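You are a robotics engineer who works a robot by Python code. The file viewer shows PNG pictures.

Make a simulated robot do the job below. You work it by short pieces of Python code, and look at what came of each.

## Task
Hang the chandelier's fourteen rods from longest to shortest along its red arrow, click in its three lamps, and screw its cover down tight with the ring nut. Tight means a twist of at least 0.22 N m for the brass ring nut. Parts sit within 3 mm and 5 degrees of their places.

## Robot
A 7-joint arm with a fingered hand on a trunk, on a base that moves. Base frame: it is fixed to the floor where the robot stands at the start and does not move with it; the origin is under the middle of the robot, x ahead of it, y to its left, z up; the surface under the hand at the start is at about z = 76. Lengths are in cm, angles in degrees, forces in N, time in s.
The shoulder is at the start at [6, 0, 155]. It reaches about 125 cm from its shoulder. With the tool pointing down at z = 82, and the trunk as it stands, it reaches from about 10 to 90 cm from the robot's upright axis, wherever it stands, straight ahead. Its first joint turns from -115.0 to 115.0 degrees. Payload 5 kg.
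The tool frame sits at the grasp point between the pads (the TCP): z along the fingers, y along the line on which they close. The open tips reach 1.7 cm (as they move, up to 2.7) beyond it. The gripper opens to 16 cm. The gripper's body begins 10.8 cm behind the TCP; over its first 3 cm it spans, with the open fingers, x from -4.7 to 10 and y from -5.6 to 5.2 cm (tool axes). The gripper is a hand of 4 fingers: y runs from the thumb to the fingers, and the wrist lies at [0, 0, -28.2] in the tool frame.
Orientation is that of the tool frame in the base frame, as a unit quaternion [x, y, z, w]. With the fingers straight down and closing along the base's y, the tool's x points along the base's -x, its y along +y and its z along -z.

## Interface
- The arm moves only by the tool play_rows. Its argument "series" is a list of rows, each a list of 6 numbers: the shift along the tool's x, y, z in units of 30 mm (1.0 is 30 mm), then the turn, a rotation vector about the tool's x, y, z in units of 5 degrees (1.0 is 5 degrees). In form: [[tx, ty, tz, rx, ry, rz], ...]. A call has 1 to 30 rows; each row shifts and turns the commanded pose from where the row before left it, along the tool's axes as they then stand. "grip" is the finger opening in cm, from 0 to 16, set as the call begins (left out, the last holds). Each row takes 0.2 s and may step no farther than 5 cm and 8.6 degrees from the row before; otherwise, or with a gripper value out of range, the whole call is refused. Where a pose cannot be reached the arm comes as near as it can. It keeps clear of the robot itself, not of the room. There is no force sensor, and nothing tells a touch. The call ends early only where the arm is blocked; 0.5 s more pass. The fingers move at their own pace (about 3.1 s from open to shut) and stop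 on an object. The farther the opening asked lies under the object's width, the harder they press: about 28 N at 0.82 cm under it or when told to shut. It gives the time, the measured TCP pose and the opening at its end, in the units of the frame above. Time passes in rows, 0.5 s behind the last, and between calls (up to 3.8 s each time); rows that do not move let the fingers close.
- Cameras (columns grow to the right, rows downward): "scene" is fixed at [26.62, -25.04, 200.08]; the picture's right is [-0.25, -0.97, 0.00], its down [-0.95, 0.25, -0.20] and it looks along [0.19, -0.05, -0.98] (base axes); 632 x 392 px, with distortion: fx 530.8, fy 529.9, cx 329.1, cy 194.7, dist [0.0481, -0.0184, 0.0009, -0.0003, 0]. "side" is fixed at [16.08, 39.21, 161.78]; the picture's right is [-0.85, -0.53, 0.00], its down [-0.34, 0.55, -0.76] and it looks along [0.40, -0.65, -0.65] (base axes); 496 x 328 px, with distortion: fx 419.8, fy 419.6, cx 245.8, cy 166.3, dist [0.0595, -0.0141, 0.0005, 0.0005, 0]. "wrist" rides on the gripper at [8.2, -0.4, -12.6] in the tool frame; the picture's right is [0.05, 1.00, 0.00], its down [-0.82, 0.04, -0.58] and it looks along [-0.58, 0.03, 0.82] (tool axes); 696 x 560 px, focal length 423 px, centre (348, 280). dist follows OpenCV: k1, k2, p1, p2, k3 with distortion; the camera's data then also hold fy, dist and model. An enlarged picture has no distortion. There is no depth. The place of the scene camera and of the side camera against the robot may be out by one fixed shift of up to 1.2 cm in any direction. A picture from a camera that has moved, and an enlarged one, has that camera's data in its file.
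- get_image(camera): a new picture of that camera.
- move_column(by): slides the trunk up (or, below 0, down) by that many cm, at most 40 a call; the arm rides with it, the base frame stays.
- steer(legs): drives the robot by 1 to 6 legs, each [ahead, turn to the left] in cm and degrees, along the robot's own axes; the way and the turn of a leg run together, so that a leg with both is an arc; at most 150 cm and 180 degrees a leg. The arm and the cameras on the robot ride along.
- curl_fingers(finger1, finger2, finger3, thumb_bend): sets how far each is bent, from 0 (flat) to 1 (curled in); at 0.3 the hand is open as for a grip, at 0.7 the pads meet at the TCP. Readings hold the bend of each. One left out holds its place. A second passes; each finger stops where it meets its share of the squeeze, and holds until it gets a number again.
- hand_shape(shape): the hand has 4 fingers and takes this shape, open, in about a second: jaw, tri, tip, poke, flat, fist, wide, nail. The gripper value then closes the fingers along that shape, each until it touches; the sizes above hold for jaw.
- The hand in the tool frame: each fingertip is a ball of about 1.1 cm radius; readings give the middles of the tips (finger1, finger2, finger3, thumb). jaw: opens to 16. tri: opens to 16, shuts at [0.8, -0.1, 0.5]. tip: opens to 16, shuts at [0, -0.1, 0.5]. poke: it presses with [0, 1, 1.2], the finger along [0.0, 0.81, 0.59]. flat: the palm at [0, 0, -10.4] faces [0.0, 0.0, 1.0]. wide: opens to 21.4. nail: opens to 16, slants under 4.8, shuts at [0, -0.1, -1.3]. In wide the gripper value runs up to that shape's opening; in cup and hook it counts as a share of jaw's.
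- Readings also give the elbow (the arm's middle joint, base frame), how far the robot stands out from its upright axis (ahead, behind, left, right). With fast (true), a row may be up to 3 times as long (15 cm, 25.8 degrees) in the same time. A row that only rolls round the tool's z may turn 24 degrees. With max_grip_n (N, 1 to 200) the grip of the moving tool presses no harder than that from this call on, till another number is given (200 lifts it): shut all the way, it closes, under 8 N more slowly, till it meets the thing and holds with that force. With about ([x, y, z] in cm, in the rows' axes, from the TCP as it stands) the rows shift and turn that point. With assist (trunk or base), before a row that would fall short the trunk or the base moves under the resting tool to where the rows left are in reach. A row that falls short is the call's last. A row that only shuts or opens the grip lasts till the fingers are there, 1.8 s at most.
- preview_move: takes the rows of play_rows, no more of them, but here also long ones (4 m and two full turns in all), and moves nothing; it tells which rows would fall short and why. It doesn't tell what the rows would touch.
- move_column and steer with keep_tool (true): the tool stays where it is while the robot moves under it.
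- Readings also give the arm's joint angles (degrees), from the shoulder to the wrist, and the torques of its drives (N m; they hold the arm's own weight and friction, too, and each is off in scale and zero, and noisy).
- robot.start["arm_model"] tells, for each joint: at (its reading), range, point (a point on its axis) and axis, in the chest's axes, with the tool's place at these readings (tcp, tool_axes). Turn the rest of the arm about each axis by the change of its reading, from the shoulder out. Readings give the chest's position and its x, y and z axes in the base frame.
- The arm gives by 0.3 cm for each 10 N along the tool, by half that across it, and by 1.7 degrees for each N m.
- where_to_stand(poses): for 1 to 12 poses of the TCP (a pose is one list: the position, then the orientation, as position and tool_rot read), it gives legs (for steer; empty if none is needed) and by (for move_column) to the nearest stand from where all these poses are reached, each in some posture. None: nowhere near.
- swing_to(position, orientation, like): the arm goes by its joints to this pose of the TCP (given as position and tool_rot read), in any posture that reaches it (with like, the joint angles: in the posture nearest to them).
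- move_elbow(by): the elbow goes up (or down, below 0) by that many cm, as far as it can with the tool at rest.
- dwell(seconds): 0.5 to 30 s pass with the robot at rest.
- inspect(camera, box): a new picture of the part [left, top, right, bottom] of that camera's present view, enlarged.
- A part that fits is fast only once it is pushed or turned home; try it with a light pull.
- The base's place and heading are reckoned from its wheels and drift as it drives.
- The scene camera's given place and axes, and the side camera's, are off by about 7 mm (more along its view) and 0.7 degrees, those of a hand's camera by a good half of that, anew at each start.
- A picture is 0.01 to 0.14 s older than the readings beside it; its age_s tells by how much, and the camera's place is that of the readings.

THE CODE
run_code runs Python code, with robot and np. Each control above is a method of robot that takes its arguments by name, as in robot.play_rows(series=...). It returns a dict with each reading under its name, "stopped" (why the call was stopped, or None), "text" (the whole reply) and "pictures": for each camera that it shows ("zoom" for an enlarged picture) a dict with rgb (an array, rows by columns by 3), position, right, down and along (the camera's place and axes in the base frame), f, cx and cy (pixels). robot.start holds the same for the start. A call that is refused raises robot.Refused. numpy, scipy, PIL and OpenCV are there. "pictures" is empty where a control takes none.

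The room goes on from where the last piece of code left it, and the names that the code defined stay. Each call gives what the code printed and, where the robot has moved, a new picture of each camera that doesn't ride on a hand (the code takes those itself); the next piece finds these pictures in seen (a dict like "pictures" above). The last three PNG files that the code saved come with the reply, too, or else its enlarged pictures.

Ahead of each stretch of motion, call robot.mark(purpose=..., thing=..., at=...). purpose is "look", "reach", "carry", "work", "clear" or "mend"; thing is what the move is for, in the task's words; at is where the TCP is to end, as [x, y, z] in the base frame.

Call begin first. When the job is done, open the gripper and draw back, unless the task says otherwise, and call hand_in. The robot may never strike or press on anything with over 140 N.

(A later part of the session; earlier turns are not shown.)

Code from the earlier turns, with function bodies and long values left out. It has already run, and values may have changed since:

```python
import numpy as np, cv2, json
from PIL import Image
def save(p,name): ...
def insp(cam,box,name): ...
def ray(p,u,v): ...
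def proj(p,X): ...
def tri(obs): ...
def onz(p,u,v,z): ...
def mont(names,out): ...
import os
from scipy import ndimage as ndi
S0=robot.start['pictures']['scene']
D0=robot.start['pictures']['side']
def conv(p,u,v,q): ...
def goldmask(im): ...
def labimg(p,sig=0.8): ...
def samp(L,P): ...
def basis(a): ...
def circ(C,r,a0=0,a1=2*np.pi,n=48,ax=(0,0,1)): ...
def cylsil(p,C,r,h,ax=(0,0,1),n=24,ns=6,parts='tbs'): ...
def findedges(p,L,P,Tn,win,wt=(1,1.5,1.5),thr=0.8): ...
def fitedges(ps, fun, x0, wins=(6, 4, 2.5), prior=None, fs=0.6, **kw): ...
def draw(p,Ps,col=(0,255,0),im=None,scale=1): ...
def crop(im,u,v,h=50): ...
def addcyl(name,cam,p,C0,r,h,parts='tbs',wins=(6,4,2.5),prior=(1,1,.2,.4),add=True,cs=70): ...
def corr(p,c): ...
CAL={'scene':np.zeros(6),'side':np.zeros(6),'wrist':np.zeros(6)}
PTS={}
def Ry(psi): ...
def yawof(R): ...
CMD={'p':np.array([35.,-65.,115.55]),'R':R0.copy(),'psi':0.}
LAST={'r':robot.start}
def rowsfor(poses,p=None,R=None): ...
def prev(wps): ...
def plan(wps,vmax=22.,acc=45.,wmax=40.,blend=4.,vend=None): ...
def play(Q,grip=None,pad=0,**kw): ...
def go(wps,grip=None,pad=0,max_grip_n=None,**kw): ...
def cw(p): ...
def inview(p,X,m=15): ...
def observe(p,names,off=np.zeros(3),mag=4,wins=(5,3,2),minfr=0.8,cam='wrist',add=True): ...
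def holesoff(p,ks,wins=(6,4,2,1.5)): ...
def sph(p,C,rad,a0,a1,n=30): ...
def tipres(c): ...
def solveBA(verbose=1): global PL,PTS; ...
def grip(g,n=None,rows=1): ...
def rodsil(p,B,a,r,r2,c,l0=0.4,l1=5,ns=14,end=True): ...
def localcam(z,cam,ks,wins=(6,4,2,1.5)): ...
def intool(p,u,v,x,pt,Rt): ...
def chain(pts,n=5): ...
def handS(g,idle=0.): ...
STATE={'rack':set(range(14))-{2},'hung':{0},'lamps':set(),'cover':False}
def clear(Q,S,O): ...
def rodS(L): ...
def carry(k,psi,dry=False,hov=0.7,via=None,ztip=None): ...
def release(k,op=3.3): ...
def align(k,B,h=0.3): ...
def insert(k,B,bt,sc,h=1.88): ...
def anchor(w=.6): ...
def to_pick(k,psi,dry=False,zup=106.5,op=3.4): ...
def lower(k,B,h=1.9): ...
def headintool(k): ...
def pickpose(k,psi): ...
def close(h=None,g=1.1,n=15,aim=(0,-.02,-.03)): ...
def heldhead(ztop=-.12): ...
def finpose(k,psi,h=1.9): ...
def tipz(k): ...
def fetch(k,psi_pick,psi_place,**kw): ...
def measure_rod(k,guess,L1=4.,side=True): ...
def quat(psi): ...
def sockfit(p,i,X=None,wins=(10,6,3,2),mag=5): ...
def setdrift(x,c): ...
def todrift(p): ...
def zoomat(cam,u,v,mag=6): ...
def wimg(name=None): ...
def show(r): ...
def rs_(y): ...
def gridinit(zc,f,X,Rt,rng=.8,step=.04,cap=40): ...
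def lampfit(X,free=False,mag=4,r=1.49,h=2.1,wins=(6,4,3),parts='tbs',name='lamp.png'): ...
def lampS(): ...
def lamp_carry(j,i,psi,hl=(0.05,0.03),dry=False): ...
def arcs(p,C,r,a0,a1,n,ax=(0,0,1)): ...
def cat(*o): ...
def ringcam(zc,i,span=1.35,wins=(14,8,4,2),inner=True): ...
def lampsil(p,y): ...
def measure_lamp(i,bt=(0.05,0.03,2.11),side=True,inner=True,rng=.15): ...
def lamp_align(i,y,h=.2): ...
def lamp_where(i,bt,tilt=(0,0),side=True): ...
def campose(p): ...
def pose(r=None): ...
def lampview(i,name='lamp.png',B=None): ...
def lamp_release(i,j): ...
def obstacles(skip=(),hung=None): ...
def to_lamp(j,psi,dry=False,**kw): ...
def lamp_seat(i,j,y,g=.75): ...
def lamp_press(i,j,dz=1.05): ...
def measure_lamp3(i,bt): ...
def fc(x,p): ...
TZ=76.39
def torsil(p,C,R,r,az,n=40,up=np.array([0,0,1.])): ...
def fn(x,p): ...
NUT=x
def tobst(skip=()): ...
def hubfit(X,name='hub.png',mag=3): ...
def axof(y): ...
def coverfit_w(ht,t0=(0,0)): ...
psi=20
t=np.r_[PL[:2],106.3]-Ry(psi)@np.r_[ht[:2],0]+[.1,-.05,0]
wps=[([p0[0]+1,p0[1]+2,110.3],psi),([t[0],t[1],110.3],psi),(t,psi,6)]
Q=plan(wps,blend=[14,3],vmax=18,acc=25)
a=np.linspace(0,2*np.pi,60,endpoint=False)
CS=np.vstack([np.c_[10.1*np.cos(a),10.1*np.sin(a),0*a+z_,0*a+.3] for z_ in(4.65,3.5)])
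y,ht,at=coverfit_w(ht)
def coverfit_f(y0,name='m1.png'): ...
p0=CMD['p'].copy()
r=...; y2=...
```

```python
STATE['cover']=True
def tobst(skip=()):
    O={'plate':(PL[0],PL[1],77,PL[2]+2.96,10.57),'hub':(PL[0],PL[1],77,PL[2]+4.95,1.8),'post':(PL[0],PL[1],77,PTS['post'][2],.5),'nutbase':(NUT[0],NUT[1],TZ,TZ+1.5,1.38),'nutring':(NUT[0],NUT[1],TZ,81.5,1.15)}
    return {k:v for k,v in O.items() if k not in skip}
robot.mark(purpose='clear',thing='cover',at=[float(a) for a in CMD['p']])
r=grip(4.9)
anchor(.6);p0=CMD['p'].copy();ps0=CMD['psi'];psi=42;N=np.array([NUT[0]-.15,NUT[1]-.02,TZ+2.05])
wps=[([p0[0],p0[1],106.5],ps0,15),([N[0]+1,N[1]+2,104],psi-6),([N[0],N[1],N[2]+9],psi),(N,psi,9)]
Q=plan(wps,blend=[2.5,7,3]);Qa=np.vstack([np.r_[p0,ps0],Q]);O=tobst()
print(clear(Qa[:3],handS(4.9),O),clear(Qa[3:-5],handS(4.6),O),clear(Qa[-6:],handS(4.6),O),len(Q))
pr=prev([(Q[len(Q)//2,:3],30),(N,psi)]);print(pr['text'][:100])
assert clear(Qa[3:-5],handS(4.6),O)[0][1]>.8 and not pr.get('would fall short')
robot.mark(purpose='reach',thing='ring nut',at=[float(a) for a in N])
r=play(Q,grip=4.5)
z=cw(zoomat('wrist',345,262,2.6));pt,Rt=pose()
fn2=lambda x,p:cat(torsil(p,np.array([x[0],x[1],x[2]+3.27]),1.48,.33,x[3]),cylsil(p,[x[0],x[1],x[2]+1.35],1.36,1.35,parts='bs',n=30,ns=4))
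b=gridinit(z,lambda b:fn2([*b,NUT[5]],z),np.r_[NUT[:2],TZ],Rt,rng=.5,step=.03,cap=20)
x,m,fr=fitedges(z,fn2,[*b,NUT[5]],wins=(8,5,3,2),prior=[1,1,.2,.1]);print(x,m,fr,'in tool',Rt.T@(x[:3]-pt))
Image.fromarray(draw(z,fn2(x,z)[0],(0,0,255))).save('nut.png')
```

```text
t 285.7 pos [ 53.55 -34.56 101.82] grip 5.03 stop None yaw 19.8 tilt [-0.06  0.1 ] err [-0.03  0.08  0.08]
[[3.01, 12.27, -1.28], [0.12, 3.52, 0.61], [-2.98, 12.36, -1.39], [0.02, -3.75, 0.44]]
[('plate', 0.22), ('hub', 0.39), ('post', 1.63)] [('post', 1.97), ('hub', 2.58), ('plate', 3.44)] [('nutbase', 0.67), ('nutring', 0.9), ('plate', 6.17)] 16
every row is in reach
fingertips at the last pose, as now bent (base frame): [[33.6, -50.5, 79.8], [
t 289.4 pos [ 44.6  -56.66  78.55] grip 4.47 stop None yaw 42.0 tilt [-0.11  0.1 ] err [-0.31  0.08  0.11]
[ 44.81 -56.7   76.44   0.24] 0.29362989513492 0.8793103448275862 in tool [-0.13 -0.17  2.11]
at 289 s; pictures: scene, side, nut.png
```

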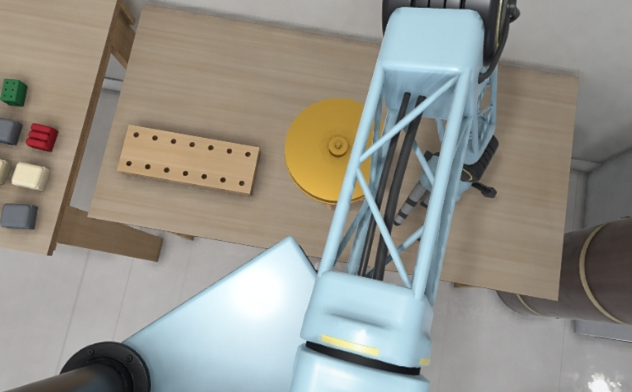

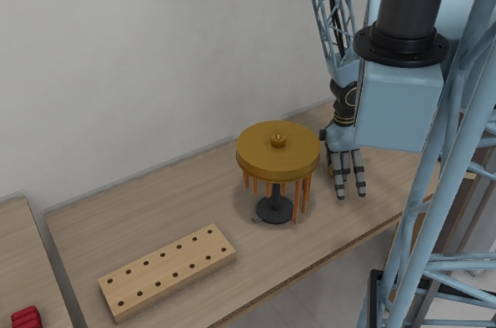

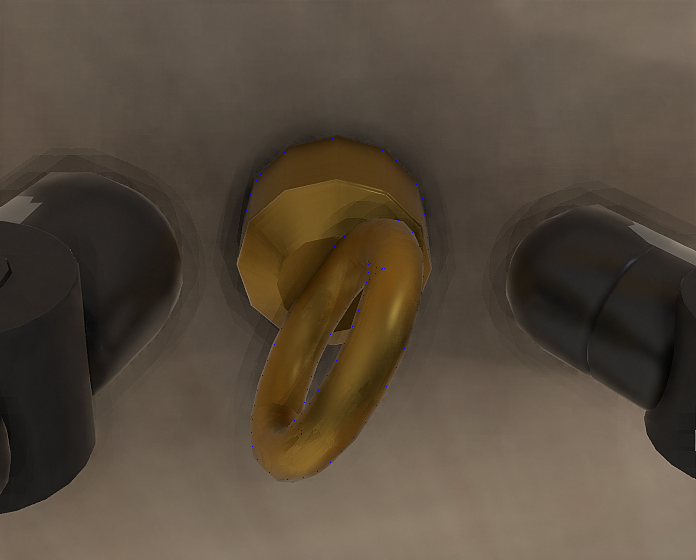

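```python
q=np.r_[CMD['p']+CMD['R']@np.array([-.1,-.12,.4]),CMD['psi']]
r=play([(q+np.r_[CMD['p'],CMD['psi']])/2,q]);print(r['joint torques'])
r=play([q],grip=1.7,max_grip_n=30);print(r['fingertips'],r['joint torques'])
def nutfit_w(bt,az,name='nut.png',rng=.3,tilt=(0,0)):
    z=cw(zoomat('wrist',345,270,2.6));pt,Rt=pose();X=pt+Rt@np.array(bt)
    def f(x,p):
        a=axof(x);B=np.array(x[:3]);return cat(torsil(p,B+a*3.27,1.48,.33,x[5],up=a),arcs(p,B,1.36,-1.1,1.1,30,a))
    b=gridinit(z,lambda b:f([*b,*tilt,az],z),X,Rt,rng=rng,step=.03,cap=20)
    x,m,fr=fitedges(z,f,[*b,*tilt,az],wins=(8,5,3,2),prior=[1,1,.1,.05,.05,.1]);bt=Rt.T@(x[:3]-pt)
    print('nut',x[:3],'tilt',np.degrees(x[3:5]),'az %.1f'%np.degrees(x[5]),round(m,2),round(fr,2),'in tool',bt,np.degrees((Rt.T@axof(x))[:2]),'rel az %.1f'%(np.degrees(x[5])-yawof(Rt)))
    Image.fromarray(draw(z,f(x,z)[0],(0,0,255))).save(name);return x,bt
x,bt=nutfit_w([0,-.05,1.7],NUT[5])
```

```text
t 290.2 pos [ 44.77 -56.78  78.05] grip 4.47 stop None yaw 42.0 tilt [0.04 0.23] err [-0.29 -0.02  0.01]
[0.31, -49.99, -0.56, 1.03, 0.75, 0.13, -0.34]
t 291.8 pos [ 44.98 -56.84  78.49] grip 2.33 stop None yaw 41.8 tilt [ 0.18 -0.11] err [-0.08 -0.08  0.45]
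[[2.98, 10.81, -0.17], [-0.04, 1.79, 0.45], [-3.06, 10.88, -0.24], [-0.03, -2.09, 0.23]] [-0.91, -43.72, 0.76, 1.31, 0.78, -0.06, -0.37]
nut [ 44.96 -57.17  76.84] tilt [ 1.25 -2.  ] az 11.6 0.48 0.76 in tool [ 0.24 -0.22  1.65] [ 0.34 -2.53] rel az -30.2
at 292 s; pictures: scene, side, nut.png
```

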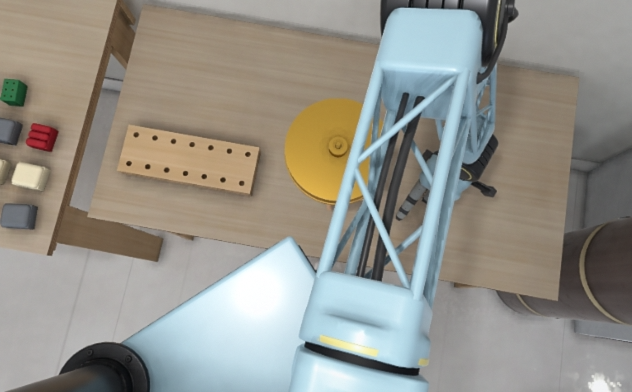

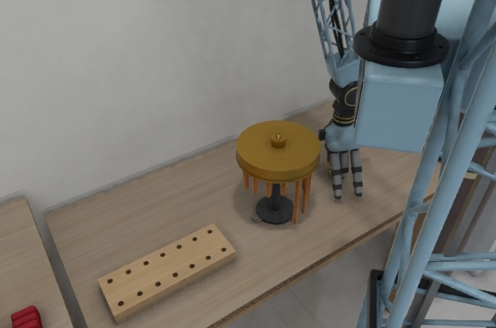

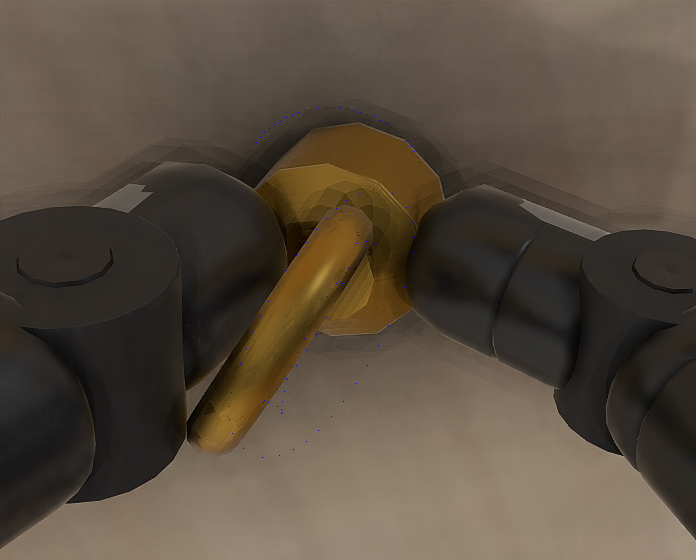

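```python
pt,Rt=pose();z=cw(zoomat('wrist',345,270,2.6))
def nutsil(x,p,top=True):
    a=axof(x);B=np.array(x[:3]);o=[torsil(p,B+a*3.27,1.48,.33,x[5],up=a),arcs(p,B,1.36,-1.1,1.1,30,a)]
    if top:o.append(arcs(p,B+a*1.35,1.36,-1.1,1.1,20,a))
    return cat(*o)
L=labimg(z);g=cv2.GaussianBlur(np.minimum(np.linalg.norm(np.stack([ndi.sobel(L[...,c],a) for c in range(3) for a in(0,1)],-1),axis=-1),25),(0,0),2.5)
best=(-1,)
for ty in np.arange(-.6,-.1,.04):
  for tx in np.arange(-.2,.21,.05):
    for bx in np.arange(-.3,.31,.1):
      for by in np.arange(-.2,.7,.1):
        B=pt+Rt@np.array([bx,by,1.6]);t=Rt@np.array([tx,ty,0]);x=[*B,t[0],t[1],NUT[5]];uv=proj(z,nutsil(x,z)[0]);s_=ndi.map_coordinates(g,[uv[:,1],uv[:,0]],order=1).mean()
        if s_>best[0]:best=(s_,x)
x,m,fr=fitedges(z,nutsil,best[1],wins=(10,6,3,2));a=axof(x)
print(x,m,fr,'base in tool',Rt.T@(x[:3]-pt),'axis in tool',Rt.T@a,'tilt',np.degrees(np.arccos(a[2])))
for k in (1,3):
    c=pt+Rt@np.array(LAST['r']['fingertips'][k])-x[:3];print('tip',k,'height along nut',c@a,'radial',np.linalg.norm(c-a*(c@a)))
Image.fromarray(draw(z,nutsil(x,z)[0],(0,0,255))).save('nut.png')
save(zoomat('side',336,170,8),'m1.png')
```

```text
[ 44.83 -56.8   77.04   0.2   -0.24   0.26] 0.4114352355268551 0.8211382113821138 base in tool [0.09 0.14 1.44] axis in tool [ 0.01 -0.3  -0.95] tilt 17.287079940862423
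tip 1 height along nut 0.44959675592959614 radial 1.8757144691512133
tip 3 height along nut 1.8252859442495293 radial 1.768271707003055
at 292 s; pictures: nut.png, m1.png
```

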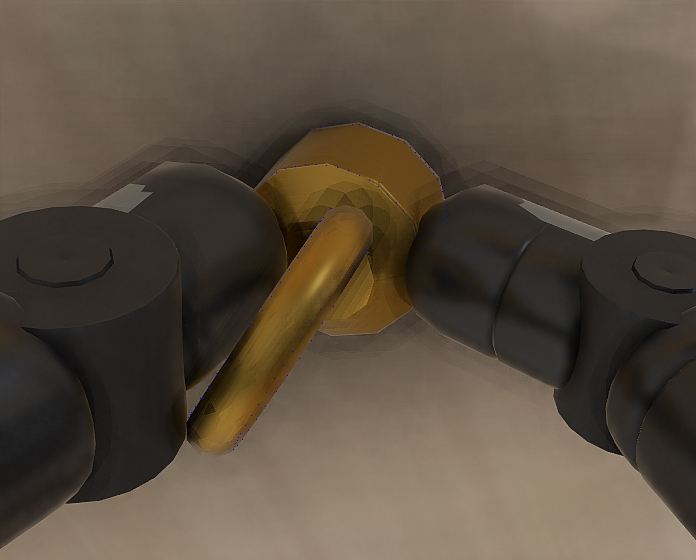

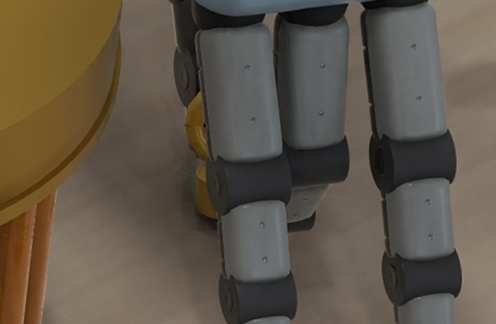

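```python
robot.mark(purpose='mend',thing='ring nut',at=[float(a) for a in CMD['p']])
q=np.r_[CMD['p']+[0,0,.35],CMD['psi']]
r=play([q]*7,grip=5.0);print(r['fingertips'],r['joint torques'],r['joint angles'])
pt,Rt=pose();z=cw(zoomat('wrist',345,262,2.6))
b=gridinit(z,lambda b:nutsil([*b,0,0,NUT[5]],z),np.r_[44.81,-56.7,76.44],Rt,rng=.8,step=.04,cap=20)
x,m,fr=fitedges(z,lambda x,p:nutsil([*x[:3],0,0,x[3]],p),[*b,NUT[5]],wins=(12,8,5,3,2),prior=[1,1,.2,.3]);print(x,np.degrees(x[3]),m,fr,'in tool',Rt.T@(x[:3]-pt))
Image.fromarray(draw(z,nutsil([*x[:3],0,0,x[3]],z)[0],(0,0,255))).save('nut.png');NW=x
```

```text
t 293.4 pos [ 44.94 -56.76  78.43] grip 5.01 stop None yaw 42.0 tilt [0.   0.18] err [-0.12  0.01  0.04]
[[3.01, 12.11, -1.24], [-0.06, 3.61, 0.59], [-3.03, 12.17, -1.2], [0.02, -3.79, 0.4]] [0.22, -49.99, -0.9, 1.03, 0.8, 0.03, -0.29] [-43.9, 90.3, -17.9, 95.2, -73.8, -18.8, -87.1]
[ 44.93 -56.68  76.36   0.27] 15.601351409987597 0.29833682001103745 0.905511811023622 in tool [-0.04  0.06  2.07]
at 293 s; pictures: scene, side, nut.png
```

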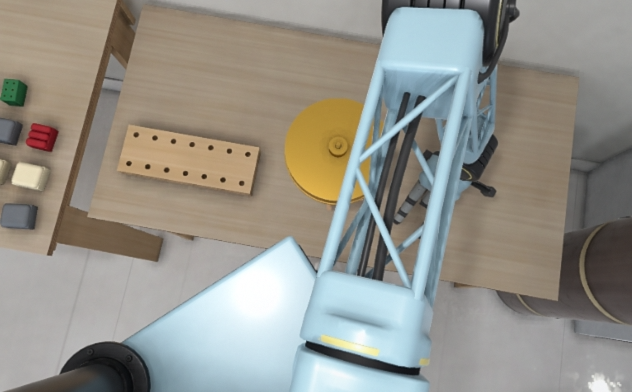

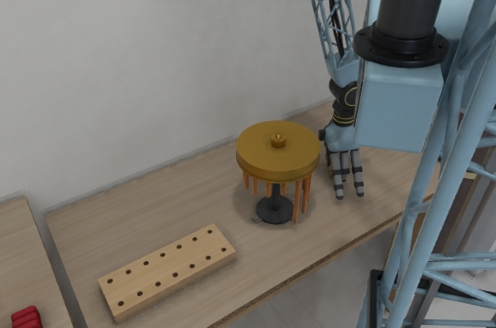

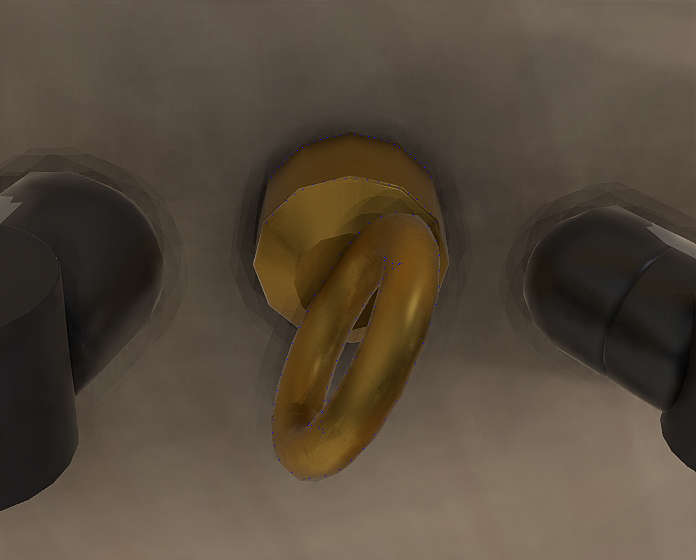

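```python
pt,Rt=pose();e=pt-CMD['p'];psi=float(np.degrees(NW[3])+90)
t=np.array([NW[0],NW[1],76.39+3.27+.42])-[e[0],e[1],e[2]]
Q=plan([(t,psi,5)]);print(clear(np.vstack([np.r_[CMD['p'],CMD['psi']],Q]),handS(5),tobst(['nutbase','nutring'])))
pr=prev([(t,psi)]);print(pr['text'][:100])
r=play(Q,pad=1);print(r['joint angles'])
pt,Rt=pose();z=cw(zoomat('wrist',345,280,2.6))
b=gridinit(z,lambda b:nutsil([*b,0,0,NW[3]],z),np.r_[NW[:2],76.4],Rt,rng=.4,step=.03,cap=20)
x,m,fr=fitedges(z,lambda x,p:nutsil([*x[:3],0,0,x[3]],p),[*b,NW[3]],wins=(8,5,3,2),prior=[1,1,.2,.3]);print(x,np.degrees(x[3]),m,fr,'ring centre in tool',Rt.T@(x[:3]+[0,0,3.27]-pt))
Image.fromarray(draw(z,nutsil([*x[:3],0,0,x[3]],z)[0],(0,0,255))).save('nut.png')
save(zoomat('side',336,168,8),'m1.png')
```

```text
[('plate', 6.16), ('hub', 14.93), ('post', 16.23)]
every row is in reach
fingertips at the last pose, as now bent (base frame): [[32.9, -63.7, 81.3], [
t 295.7 pos [ 45.03 -56.88  80.06] grip 5.01 stop None yaw 105.4 tilt [-0.16  0.05] err [-0.02 -0.19  0.02]
[-56.6, 94.1, -31.1, 97.2, -71.1, -32.9, -140.4]
[ 44.95 -56.8   76.35   0.28] 15.93294752195588 0.46348552458627296 0.9253731343283582 ring centre in tool [-0.09  0.05  0.45]
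at 296 s; pictures: scene, side, nut.png, m1.png
```

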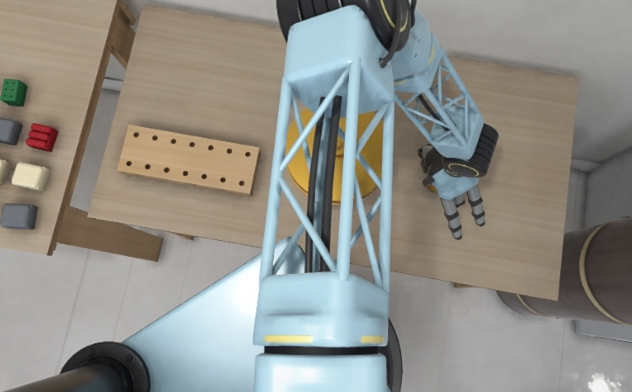

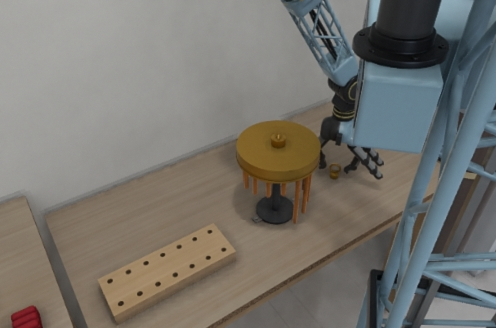

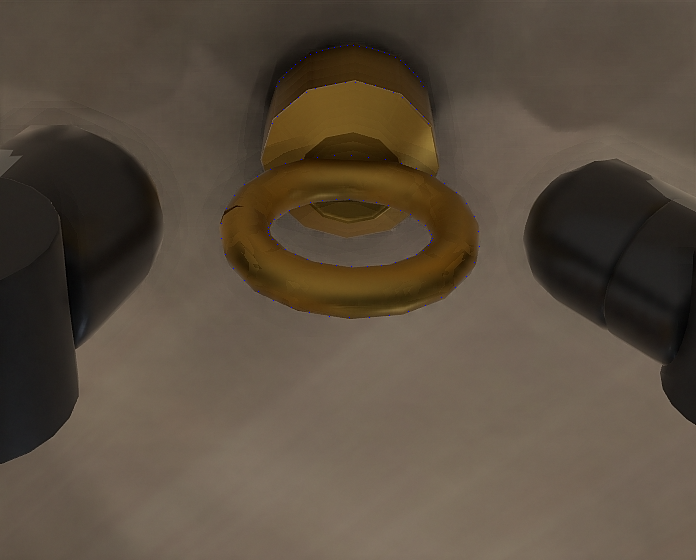

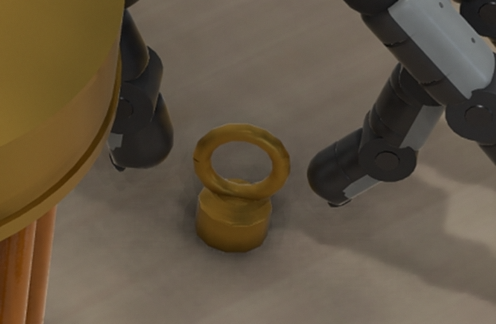

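```python
robot.mark(purpose='reach',thing='ring nut',at=[float(a) for a in CMD['p']])
q=np.r_[CMD['p']+CMD['R']@np.array([-.09,0.03,0]),CMD['psi']]
r=play([q]*7,grip=2.8,max_grip_n=10);print(r['fingertips'],r['joint torques'])
def nutfit2(bt,az,t0=(0,0),side=True,name='nut.png',wins=(10,6,3,2),camoff=None):
    pt,Rt=pose();X=pt+Rt@np.array(bt);z=cw(zoomat('wrist',345,250,2.6))
    x,m,fr=fitedges(z,nutsil,[*X,*t0,az],wins=wins,prior=[1,1,.1,.1,.1,.2]);bt=Rt.T@(x[:3]-pt)
    print('nut',x[:3],'tilt',np.degrees(x[3:5]),round(m,2),round(fr,2),'in tool',bt,np.degrees((Rt.T@axof(x))[:2]),'az %.1f rel az %.1f'%(np.degrees(x[5]),(np.degrees(x[5])-yawof(Rt)+180)%180-90))
    zs=corr(zoomat('side',*proj(corr(D0,CAL['side']),x[:3]+[0,0,2]),9),CAL['side'])
    Image.fromarray(np.hstack([draw(z,nutsil(x,z)[0],(0,0,255))[:,100:600],draw(zs,nutsil(x,zs)[0],(0,0,255),scale=2)[44:604,200:800]])).save(name);return x,bt
x,bt=nutfit2([0,0,3.72],NW[3])
```

```text
t 298.0 pos [ 44.93 -56.7   80.1 ] grip 3.35 stop None yaw 105.2 tilt [-0.09  0.06] err [-0.07 -0.09  0.06]
[[2.92, 9.71, 0.34], [-0.06, 2.56, 0.53], [-3.02, 9.49, 0.56], [0.04, -2.92, 0.38]] [-0.11, -47.48, -4.24, 2.57, 0.79, 0.33, -0.29]
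nut [ 44.99 -56.74  76.42] tilt [ 0.13 -0.19] 0.26 0.89 in tool [ 0.06 -0.06  3.68] [ 0.14 -0.  ] az 15.8 rel az 0.7
at 298 s; pictures: scene, side, nut.png
```

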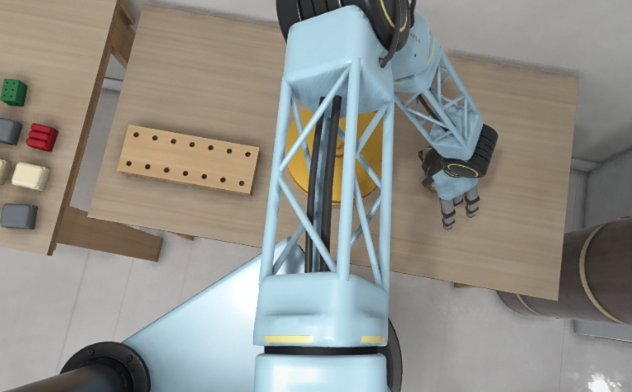

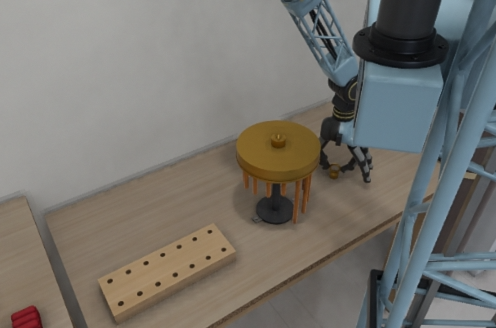

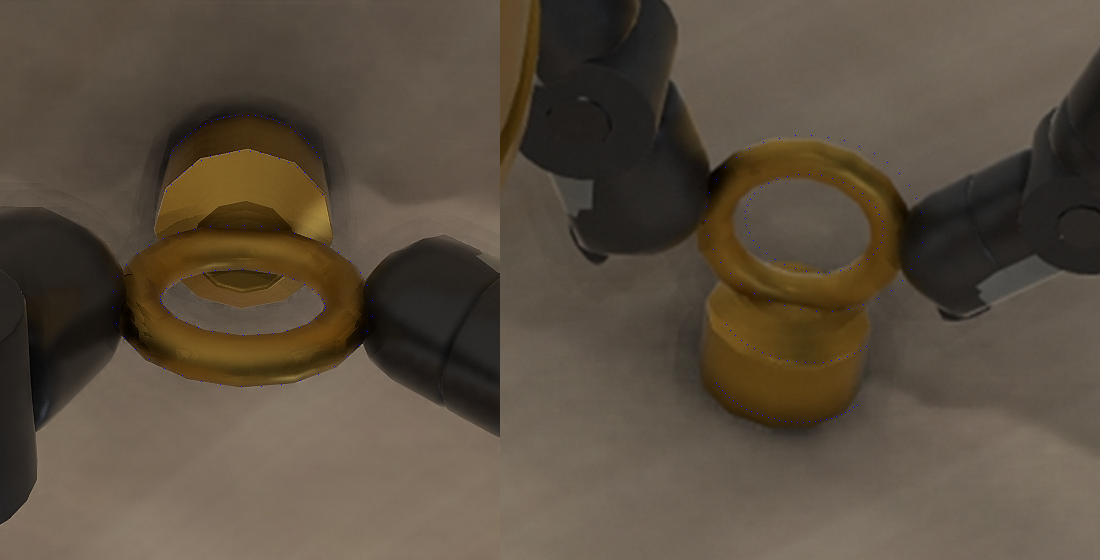

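```python
p0=CMD['p'].copy();ps0=CMD['psi'];e=pose()[0]-p0;psi=100
t=np.r_[PL[:2],103.08+.65+3.68]-Ry(psi)@np.r_[bt[:2],0]-[.12,0,0]-e*.6
wps=[(p0+[0,0,3],ps0,8),([p0[0],p0[1],110.3],ps0),([t[0],t[1],110.3],psi),(t,psi,6)]
NS=np.array([[0,0,3.0,1.5],[0,0,.4,1.8]])
Q=plan(wps,blend=[1,12,2.5],vmax=20,acc=30);Qa=np.vstack([np.r_[p0,ps0],Q]);O=tobst(['nutbase','nutring'])
print(clear(Qa[:-3],NS,O),clear(Qa,handS(3.3,[0,1]),O),len(Q))
pr=prev([(Q[len(Q)//2,:3],Q[len(Q)//2,3]),(t,psi),(t-[0,0,2],psi)]);print(pr['text'][:200])
assert not pr.get('would fall short') and clear(Qa[:-3],NS,O)[0][1]>.5
robot.mark(purpose='carry',thing='ring nut',at=[float(PL[0]),float(PL[1]),105.6])
r=play(Q,pad=1);print(r['text'])
x,bt=nutfit2(bt,np.radians(psi-90+.7))
```

```text
[('post', 2.7), ('hub', 3.86), ('plate', 5.85)] [('post', 3.1), ('hub', 3.87), ('plate', 5.81)] 18
every row is in reach
fingertips at the last pose, as now bent (base frame): [[43.6, -40.2, 105.1], [50.2, -36.2, 104.8], [42.9, -34.3, 104.9], [55.6, -35.3, 105.0]]
t 302.1 pos [ 53.24 -34.56 107.25] grip 3.28 stop None yaw 99.8 tilt [-0.06  0.17] err [-0.1   0.02 -0.13]
time_s: 302.1
position: [52.81, -35.71, 107.33]
tool_rot: [0.76, -0.65, -0.001, -0.001]
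grip_width: 3.28
shape: tip
bend: [0.26, 0.63, 0.27, 0.62]
fingertips: [[2.98, 9.57, 0.5], [-0.06, 2.56, 0.53], [-2.95, 9.37, 0.4], [0.04, -2.92, 0.38]]
joint angles: [-84.8, 61.4, -34.0, 126.1, -85.2, -29.6, -110.5]
joint torques: [0.65, -44.69, -2.93, 0.4, 0.82, 0.11, -0.33]
elbow: [53.13, -13.07, 175.54]
joints allow a turn about the tool's z of: [280.0, -60.0]
trunk travel left (down, up): [-90.5, 8.5]
robot x, y, heading: [5.97, -14.41, -73.0]
stands out: [45.0, 31.0, 53.7, 35.0]
chest position: [6.27, -14.25, 154.97]
chest axes: [[0.2936, -0.9559, 0.0], [0.9559, 0.2936, -0.0004], [0.0004, 0.0001, 1.0]]
nut [ 53.27 -34.65 103.55] tilt [ 0.97 -0.12] 0.47 0.75 in tool [ 0.1  -0.02  3.69] [ 0.1 -0.9] az 10.5 rel az 0.7
at 302 s; pictures: scene, side, nut.png
```

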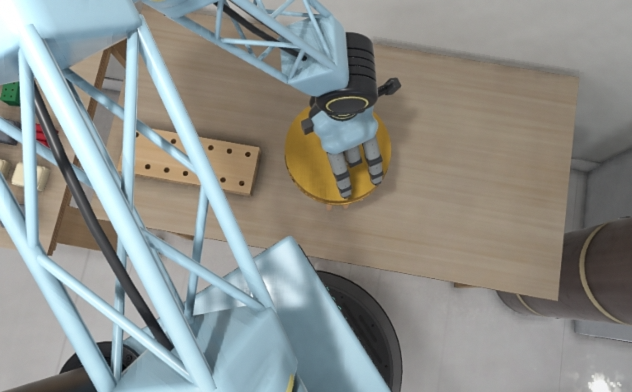

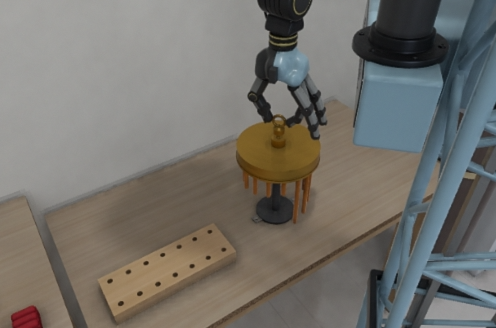

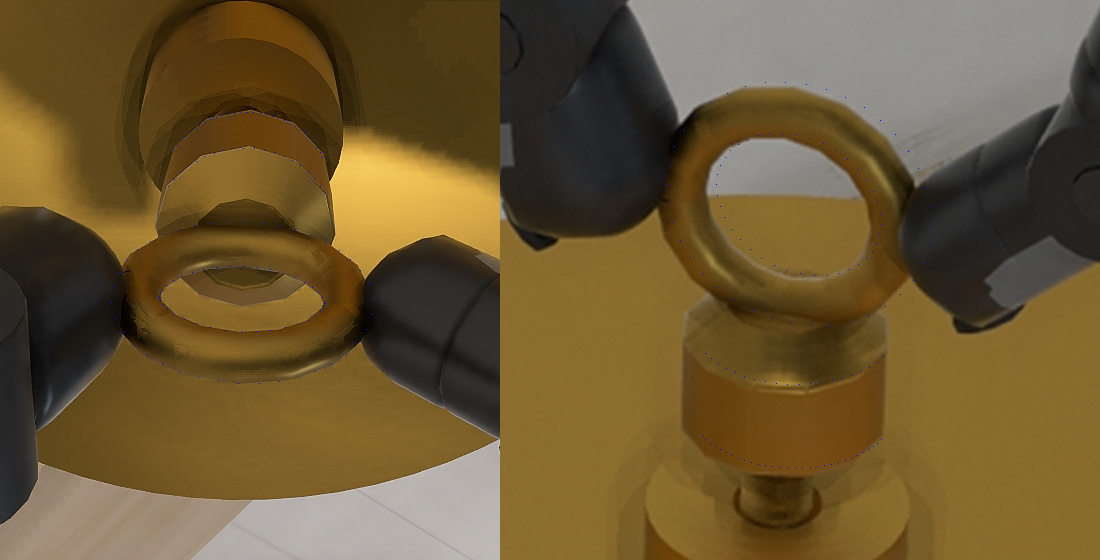

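```python
HUB=np.array([53.51,-34.70,101.84]);POST=PTS['post'].copy();print(POST)
def hubcam(z):
    f=lambda x,p:cat(arcs(p,HUB+[x[0],x[1],0],1.8,-1.3,1.3,40),arcs(p,HUB+[x[0],x[1],-1.97],1.8,-1.,1.,20))
    b=gridinit(z,lambda b:f(b-HUB,z),HUB,np.eye(3),rng=.4,step=.025,cap=12)-HUB
    x,m,fr=fitedges(z,f,b[:2],wins=(4,3,2),thr=.3);print(' hub',x,round(m,2),round(fr,2))
    z=dict(z);z['position']=z['position']-[x[0],x[1],0];return z,np.r_[x,0],f([0,0],z)[0]
def nutboth(bt,az,t0=(0,0),name='nut.png',side=True):
    pt,Rt=pose();W=cw(wimg());X=pt+Rt@np.array(bt)
    z,ow,Ph=hubcam(cw(zoomat('wrist',*proj(W,X+[0,0,1]),2.3)));X=X-ow
    zs=corr(zoomat('side',*proj(corr(D0,CAL['side']),X+[0,0,1.5]),7),CAL['side'])
    x,m,fr=fitedges([z,zs] if side else [z],nutsil,[*X,*t0,az],wins=(8,5,3,2),prior=[1,1,.3,.1,.1,.2],thr=.5);bt=Rt.T@(x[:3]+ow-pt)
    print('nut base - post top',x[:3]-POST,'gap to hub %.2f'%(x[2]-HUB[2]),'tilt',np.degrees(x[3:5]),round(m,2),round(fr,2),'in tool',bt,'az %.1f rel az %.1f'%(np.degrees(x[5]),(np.degrees(x[5])-yawof(Rt)+180)%180-90))
    a=draw(z,nutsil(x,z)[0],(0,0,255));a=draw(z,Ph,(255,0,0),a);b=draw(zs,nutsil(x,zs)[0],(0,0,255),scale=2);b=draw(zs,arcs(zs,HUB,1.8,-1.5,1.5,30)[0],(255,0,0),b,2)
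    Image.fromarray(np.hstack([a[:,100:600],b[44:604,200:800]])).save(name);return x,bt,ow
x,bt,ow=nutboth(bt,x[5],x[3:5])
```

```text
[ 53.48 -34.7  103.08]
 hub [-0.1  -0.07] 0.24 0.88
nut base - post top [-0.12  0.13  0.42] gap to hub 1.66 tilt [1.06 0.07] 0.33 0.86 in tool [ 0.08 -0.01  3.75] az 10.6 rel az 0.8
at 302 s; pictures: nut.png
```

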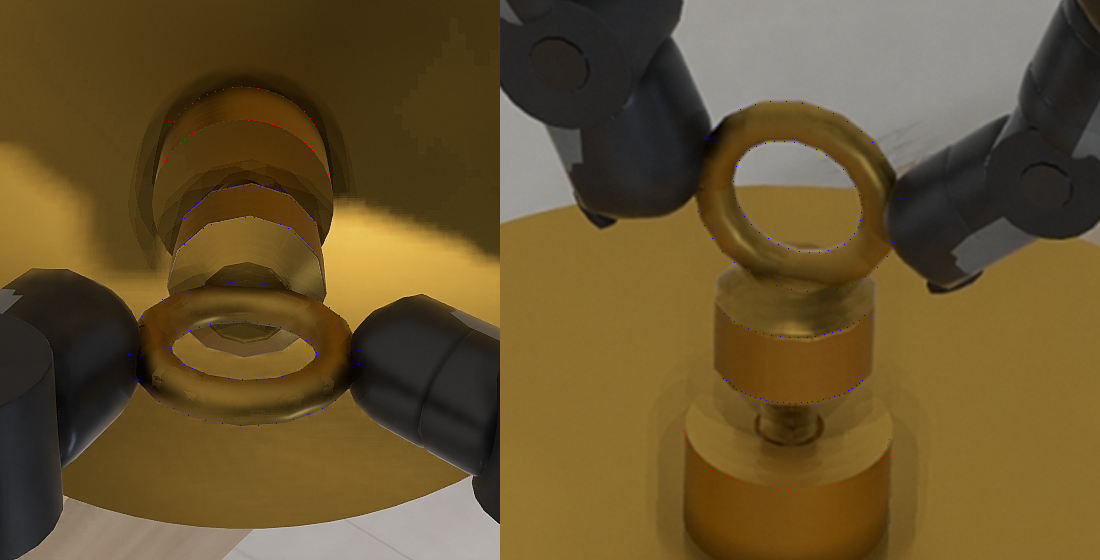

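```python
d=POST-x[:3];psi=140;ps0=CMD['psi'];off=np.r_[bt[:2],0]
t=CMD['p']+[d[0]*.85,d[1]*.85,d[2]+.22]+(Ry(ps0)-Ry(psi))@off
pr=prev([(t,psi),(t-[0,0,1.5],psi)]);print(pr['text'][:200]);assert not pr.get('would fall short')
r=go([(t,psi,3)],pad=1);print(r['joint angles'],r['joint torques'],r.get("joints allow a turn about the tool's z of"))
x,bt,ow=nutboth(bt,np.radians(psi-90+.6),(.012,.012))
```

```text
every row is in reach
fingertips at the last pose, as now bent (base frame): [[48.8, -45.1, 105.2], [51.1, -37.9, 105.1], [44.4, -41.0, 105.2], [54.7, -33.7, 105.3]]
t 303.8 pos [ 53.32 -34.74 107.28] grip 3.28 stop None yaw 139.8 tilt [ 0.14 -0.16] err [-0.07  0.    0.1 ]
[-86.9, 62.8, -36.4, 126.0, -84.1, -31.9, -150.2] [0.1, -43.98, -3.41, -0.03, 0.79, 0.15, -0.31] [320.0, -20.0]
 hub [-0.18 -0.11] 0.03 0.95
nut base - post top [0.08 0.03 0.35] gap to hub 1.59 tilt [-0.17  1.19] 0.54 0.77 in tool [ 0.06 -0.01  3.85] az 50.6 rel az 0.9
at 304 s; pictures: scene, side, nut.png
```

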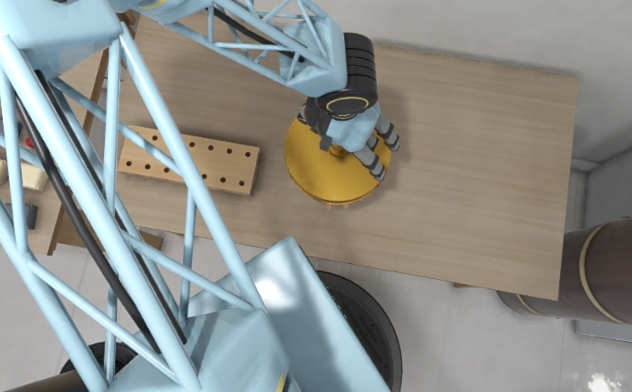

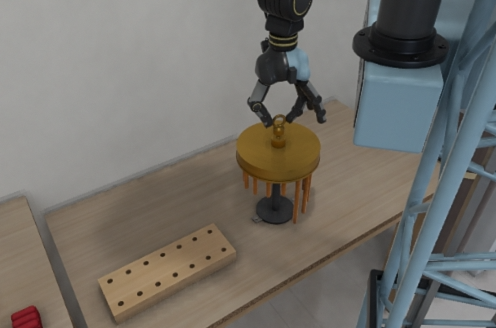

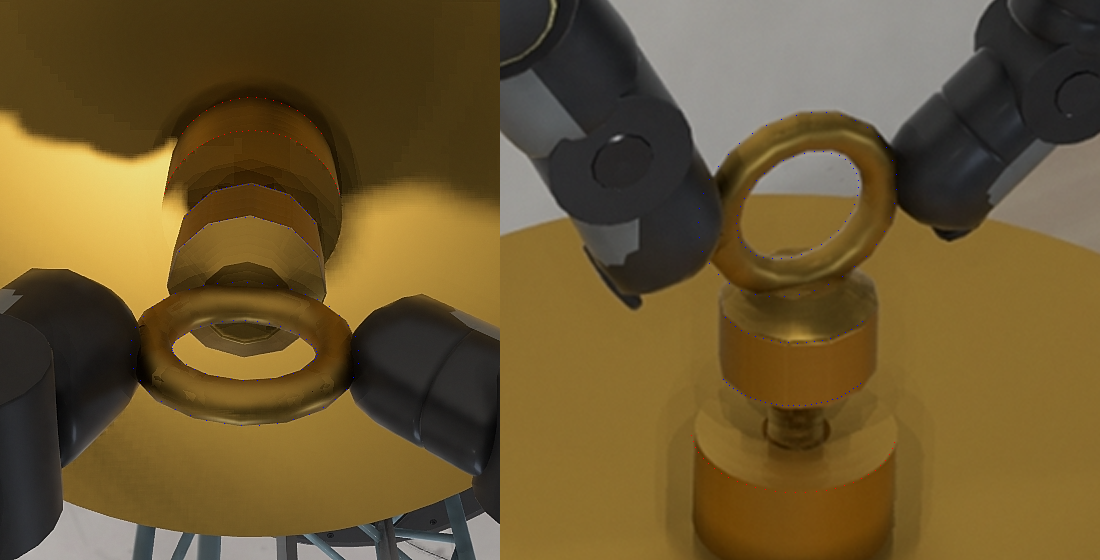

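```python
p0=CMD['p'].copy()
r=go([(p0+[-.04,-.02,-.15],psi,1),(p0+[-.04,-.02,-.85],psi,1.2)],acc=8,blend=.03,pad=1);print(r['joint torques'],r['fingertips'])
x,bt,ow=nutboth([.06,-.01,3.75],x[5],x[3:5])
```

```text
t 305.2 pos [ 53.29 -34.69 106.33] grip 3.23 stop None yaw 139.6 tilt [ 0.18 -0.18] err [-0.06  0.06  0.01]
[0.32, -43.93, -3.97, 1.39, 0.73, 0.29, -0.26] [[3.03, 9.52, 0.54], [-0.06, 2.56, 0.53], [-2.95, 9.37, 0.4], [0.04, -2.92, 0.38]]
 hub [-0.12 -0.02] 0.22 0.97
nut base - post top [ 0.05  0.02 -0.57] gap to hub 0.67 tilt [-0.53 -0.03] 0.51 0.79 in tool [ 0.08 -0.08  3.83] az 50.6 rel az 1.0
at 305 s; pictures: scene, side, nut.png
```

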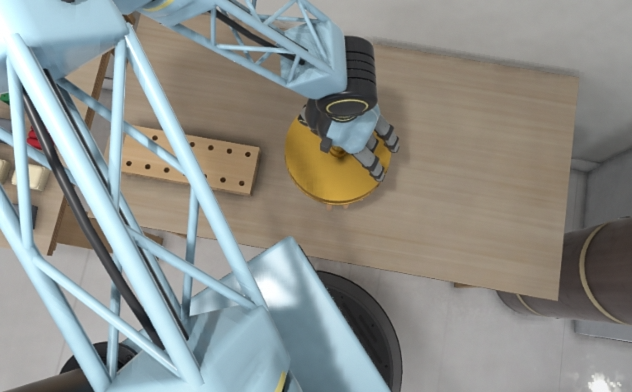

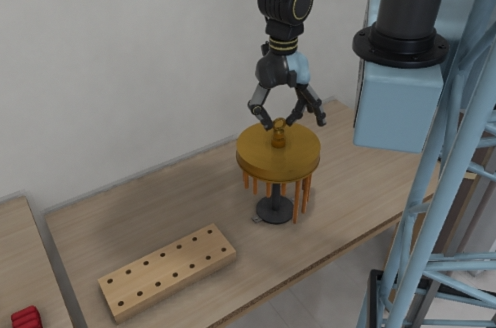

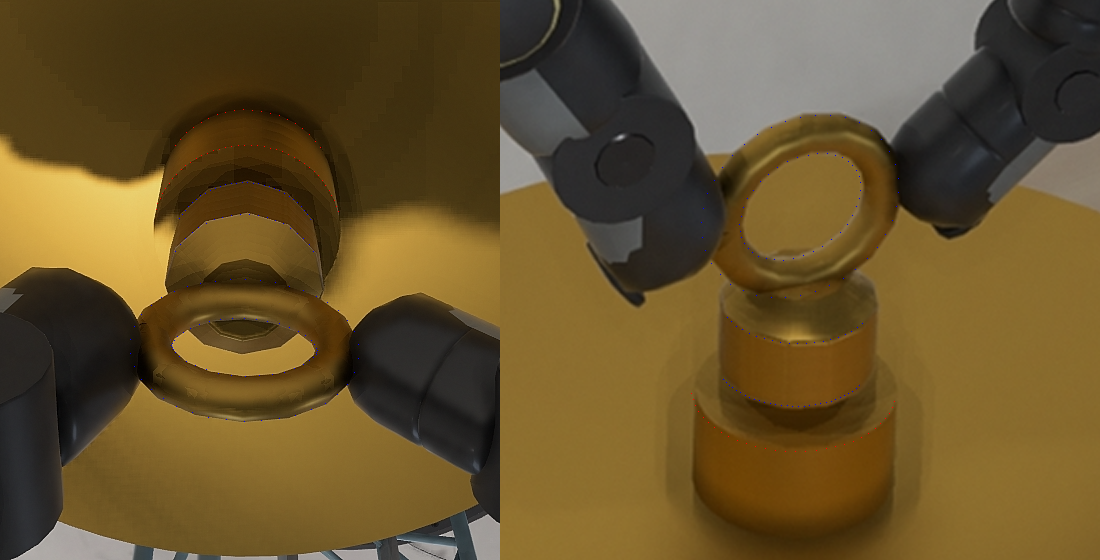

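```python
r=go([(CMD['p']+[0,0,-.25],psi,1)],acc=8,pad=1);print(r['joint torques'],r['fingertips'])
x,bt,ow=nutboth([.06,-.06,3.75],x[5],(0,0))
```

```text
t 305.9 pos [ 53.43 -34.75 106.45] grip 3.24 stop None yaw 139.6 tilt [ 0.17 -0.05] err [0.08 0.01 0.37]
[0.61, -41.29, -2.91, 0.14, 0.95, 0.36, -0.38] [[3.03, 9.52, 0.54], [-0.06, 2.56, 0.53], [-2.95, 9.37, 0.4], [0.03, -2.79, 0.44]]
 hub [-0.05 -0.04] 0.03 0.95
nut base - post top [ 0.06  0.02 -0.54] gap to hub 0.70 tilt [-1.05  0.23] 0.51 0.82 in tool [ 0.02 -0.06  3.91] az 50.5 rel az 0.9
at 306 s; pictures: scene, side, nut.png
```

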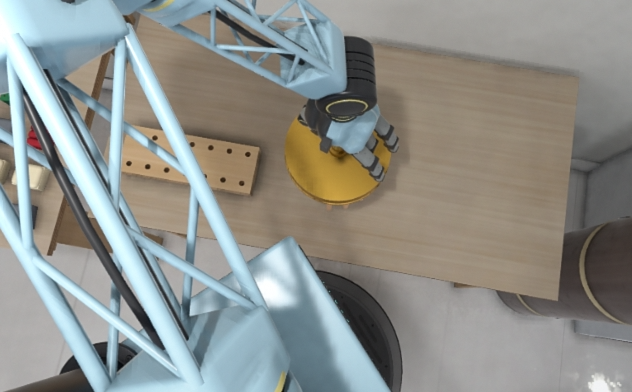

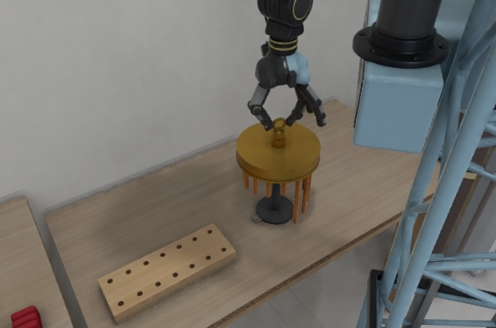

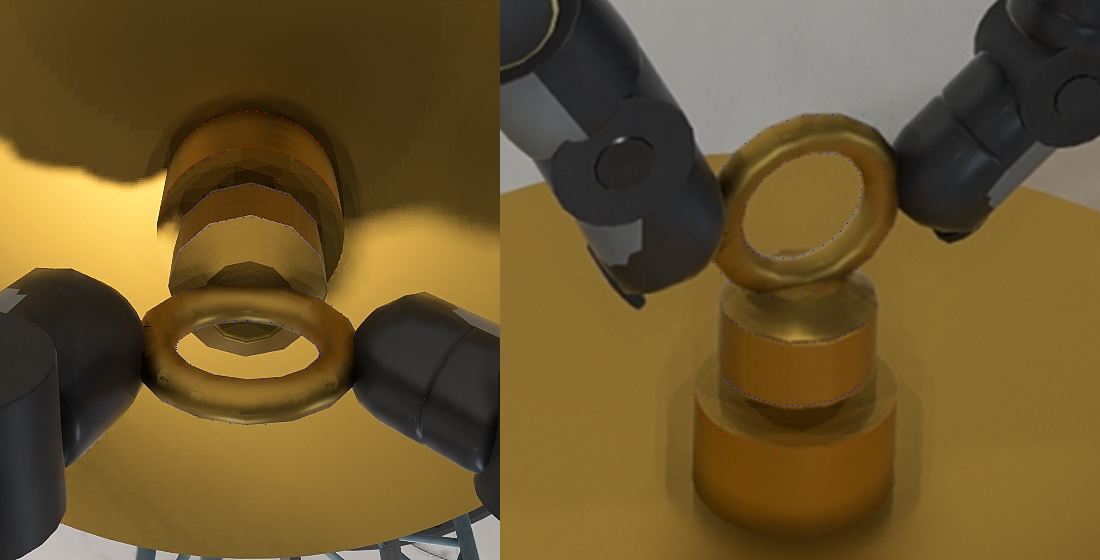

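```python
OFFN=np.array([.08,-.02,0]);AX=CMD['p']+Ry(CMD['psi'])@OFFN
def screw(dpsi,dz=0,w=8.3,**kw):
    ps0=CMD['psi'];z0=CMD['p'][2];n=max(2,int(np.ceil(abs(dpsi)/w))+2)
    v=np.ones(n);v[0]=v[-1]=.35;v[1]=min(v[1],.75);v[-2]=min(v[-2],.75);s=np.cumsum(v)/v.sum()
    while np.abs(np.diff(np.r_[0,s])*dpsi).max()>8.5:
        n+=1;v=np.ones(n);v[0]=v[-1]=.35;v[1]=.75;v[-2]=.75;s=np.cumsum(v)/v.sum()
    Q=[np.r_[(AX-Ry(ps0+dpsi*u)@OFFN)[:2],z0+dz*u,ps0+dpsi*u] for u in s]
    r=play(Q,**kw);print(' torques',r['joint torques'],'J7',r['joint angles'][6],r['fingertips'][1],r['fingertips'][3]);return r
robot.mark(purpose='work',thing='ring nut',at=[float(PL[0]),float(PL[1]),105.6])
r=screw(-110,-.02,max_grip_n=14)
x,bt,ow=nutboth([.06,-.04,3.8],np.radians(CMD['psi']-90+2),(0,0))
```

```text
t 309.6 pos [ 53.44 -34.63 106.23] grip 3.2 stop None yaw 29.9 tilt [ 0.07 -0.12] err [-0.05  0.1   0.17]
 torques [1.62, -42.48, -1.78, -0.01, 0.98, 0.64, -0.3] J7 -42.6 [-0.06, 2.56, 0.53] [0.03, -2.79, 0.44]
 hub [-0.09 -0.03] 0.04 0.97
nut base - post top [-0.01  0.02 -0.63] gap to hub 0.61 tilt [0.36 0.1 ] 0.43 0.86 in tool [ 0.09 -0.02  3.78] az -58.0 rel az 2.1
at 310 s; pictures: scene, side, nut.png
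```

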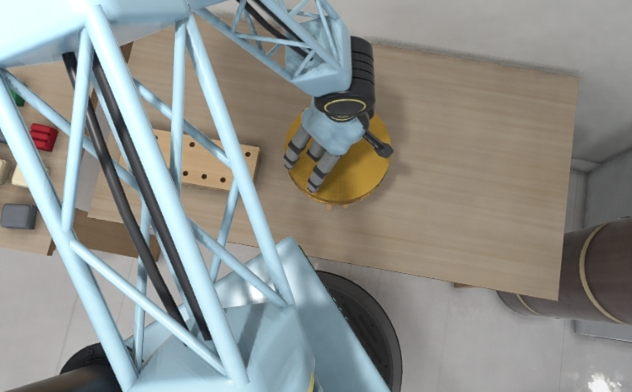

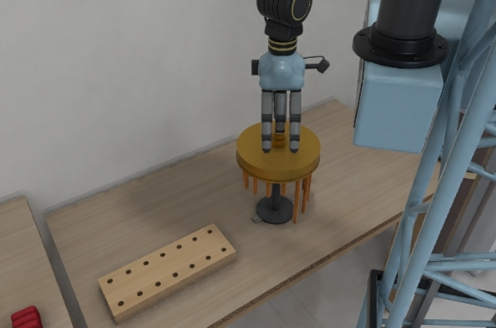

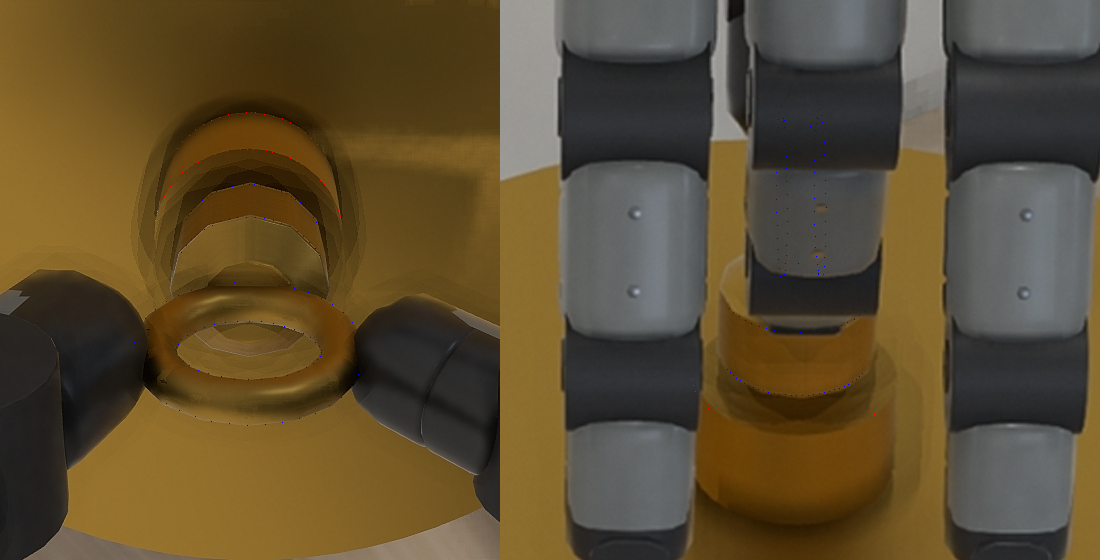

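```python
def gap(g0,name=None):
    zs=corr(zoomat('side',*proj(corr(D0,CAL['side']),HUB+[0,0,2]),9),CAL['side'])
    f=lambda x,p:cat(arcs(p,np.r_[POST[:2],HUB[2]+x[0]],1.36,-.9,.9,40),arcs(p,np.r_[POST[:2],HUB[2]+x[0]+1.35],1.36,-.9,.9,20))
    x,m,fr=fitedges(zs,f,[g0],wins=(5,3,2),thr=.5);print('gap (side) %.3f'%x[0],round(m,2),round(fr,2))
    if name: Image.fromarray(draw(zs,f(x,zs)[0],(0,0,255),scale=2)).save(name)
    return x[0]
g=gap(.6)
pr=prev([(CMD['p'],-172)]);print(pr['text'][:200]);assert not pr.get('would fall short')
r=screw(-172-CMD['psi'],-.1)
x,bt,ow=nutboth([.06,-.04,3.8],np.radians(CMD['psi']-90+3),(0,0));g=gap(.45)
print(r.get("joints allow a turn about the tool's z of"),r['joint angles'])
```

```text
gap (side) 0.567 0.26 0.83
every row is in reach
fingertips at the last pose, as now bent (base frame): [[57.0, -45.0, 105.6], [53.2, -38.5, 105.5], [51.0, -45.6, 105.6], [52.6, -33.2, 105.7]]
t 315.4 pos [ 53.29 -34.71 106.1 ] grip 2.83 stop None yaw -172.6 tilt [-0.05 -0.14] err [-0.07  0.12  0.14]
 torques [0.08, -45.27, 1.18, -0.93, 0.73, 0.03, -0.23] J7 157.0 [0.02, 2.46, 0.58] [-0.01, -2.59, 0.34]
 hub [-0.14 -0.01] 0.23 0.88
nut base - post top [ 0.03  0.04 -0.72] gap to hub 0.52 tilt [0.54 0.03] 0.55 0.7 in tool [ 0.1  -0.04  3.74] az -258.9 rel az 3.7
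gap (side) 0.515 0.31 0.92
[270.0, -330.0] [-67.0, 56.2, -14.7, 125.3, -87.7, -12.1, 157.0]
at 315 s; pictures: scene, side, nut.png
```

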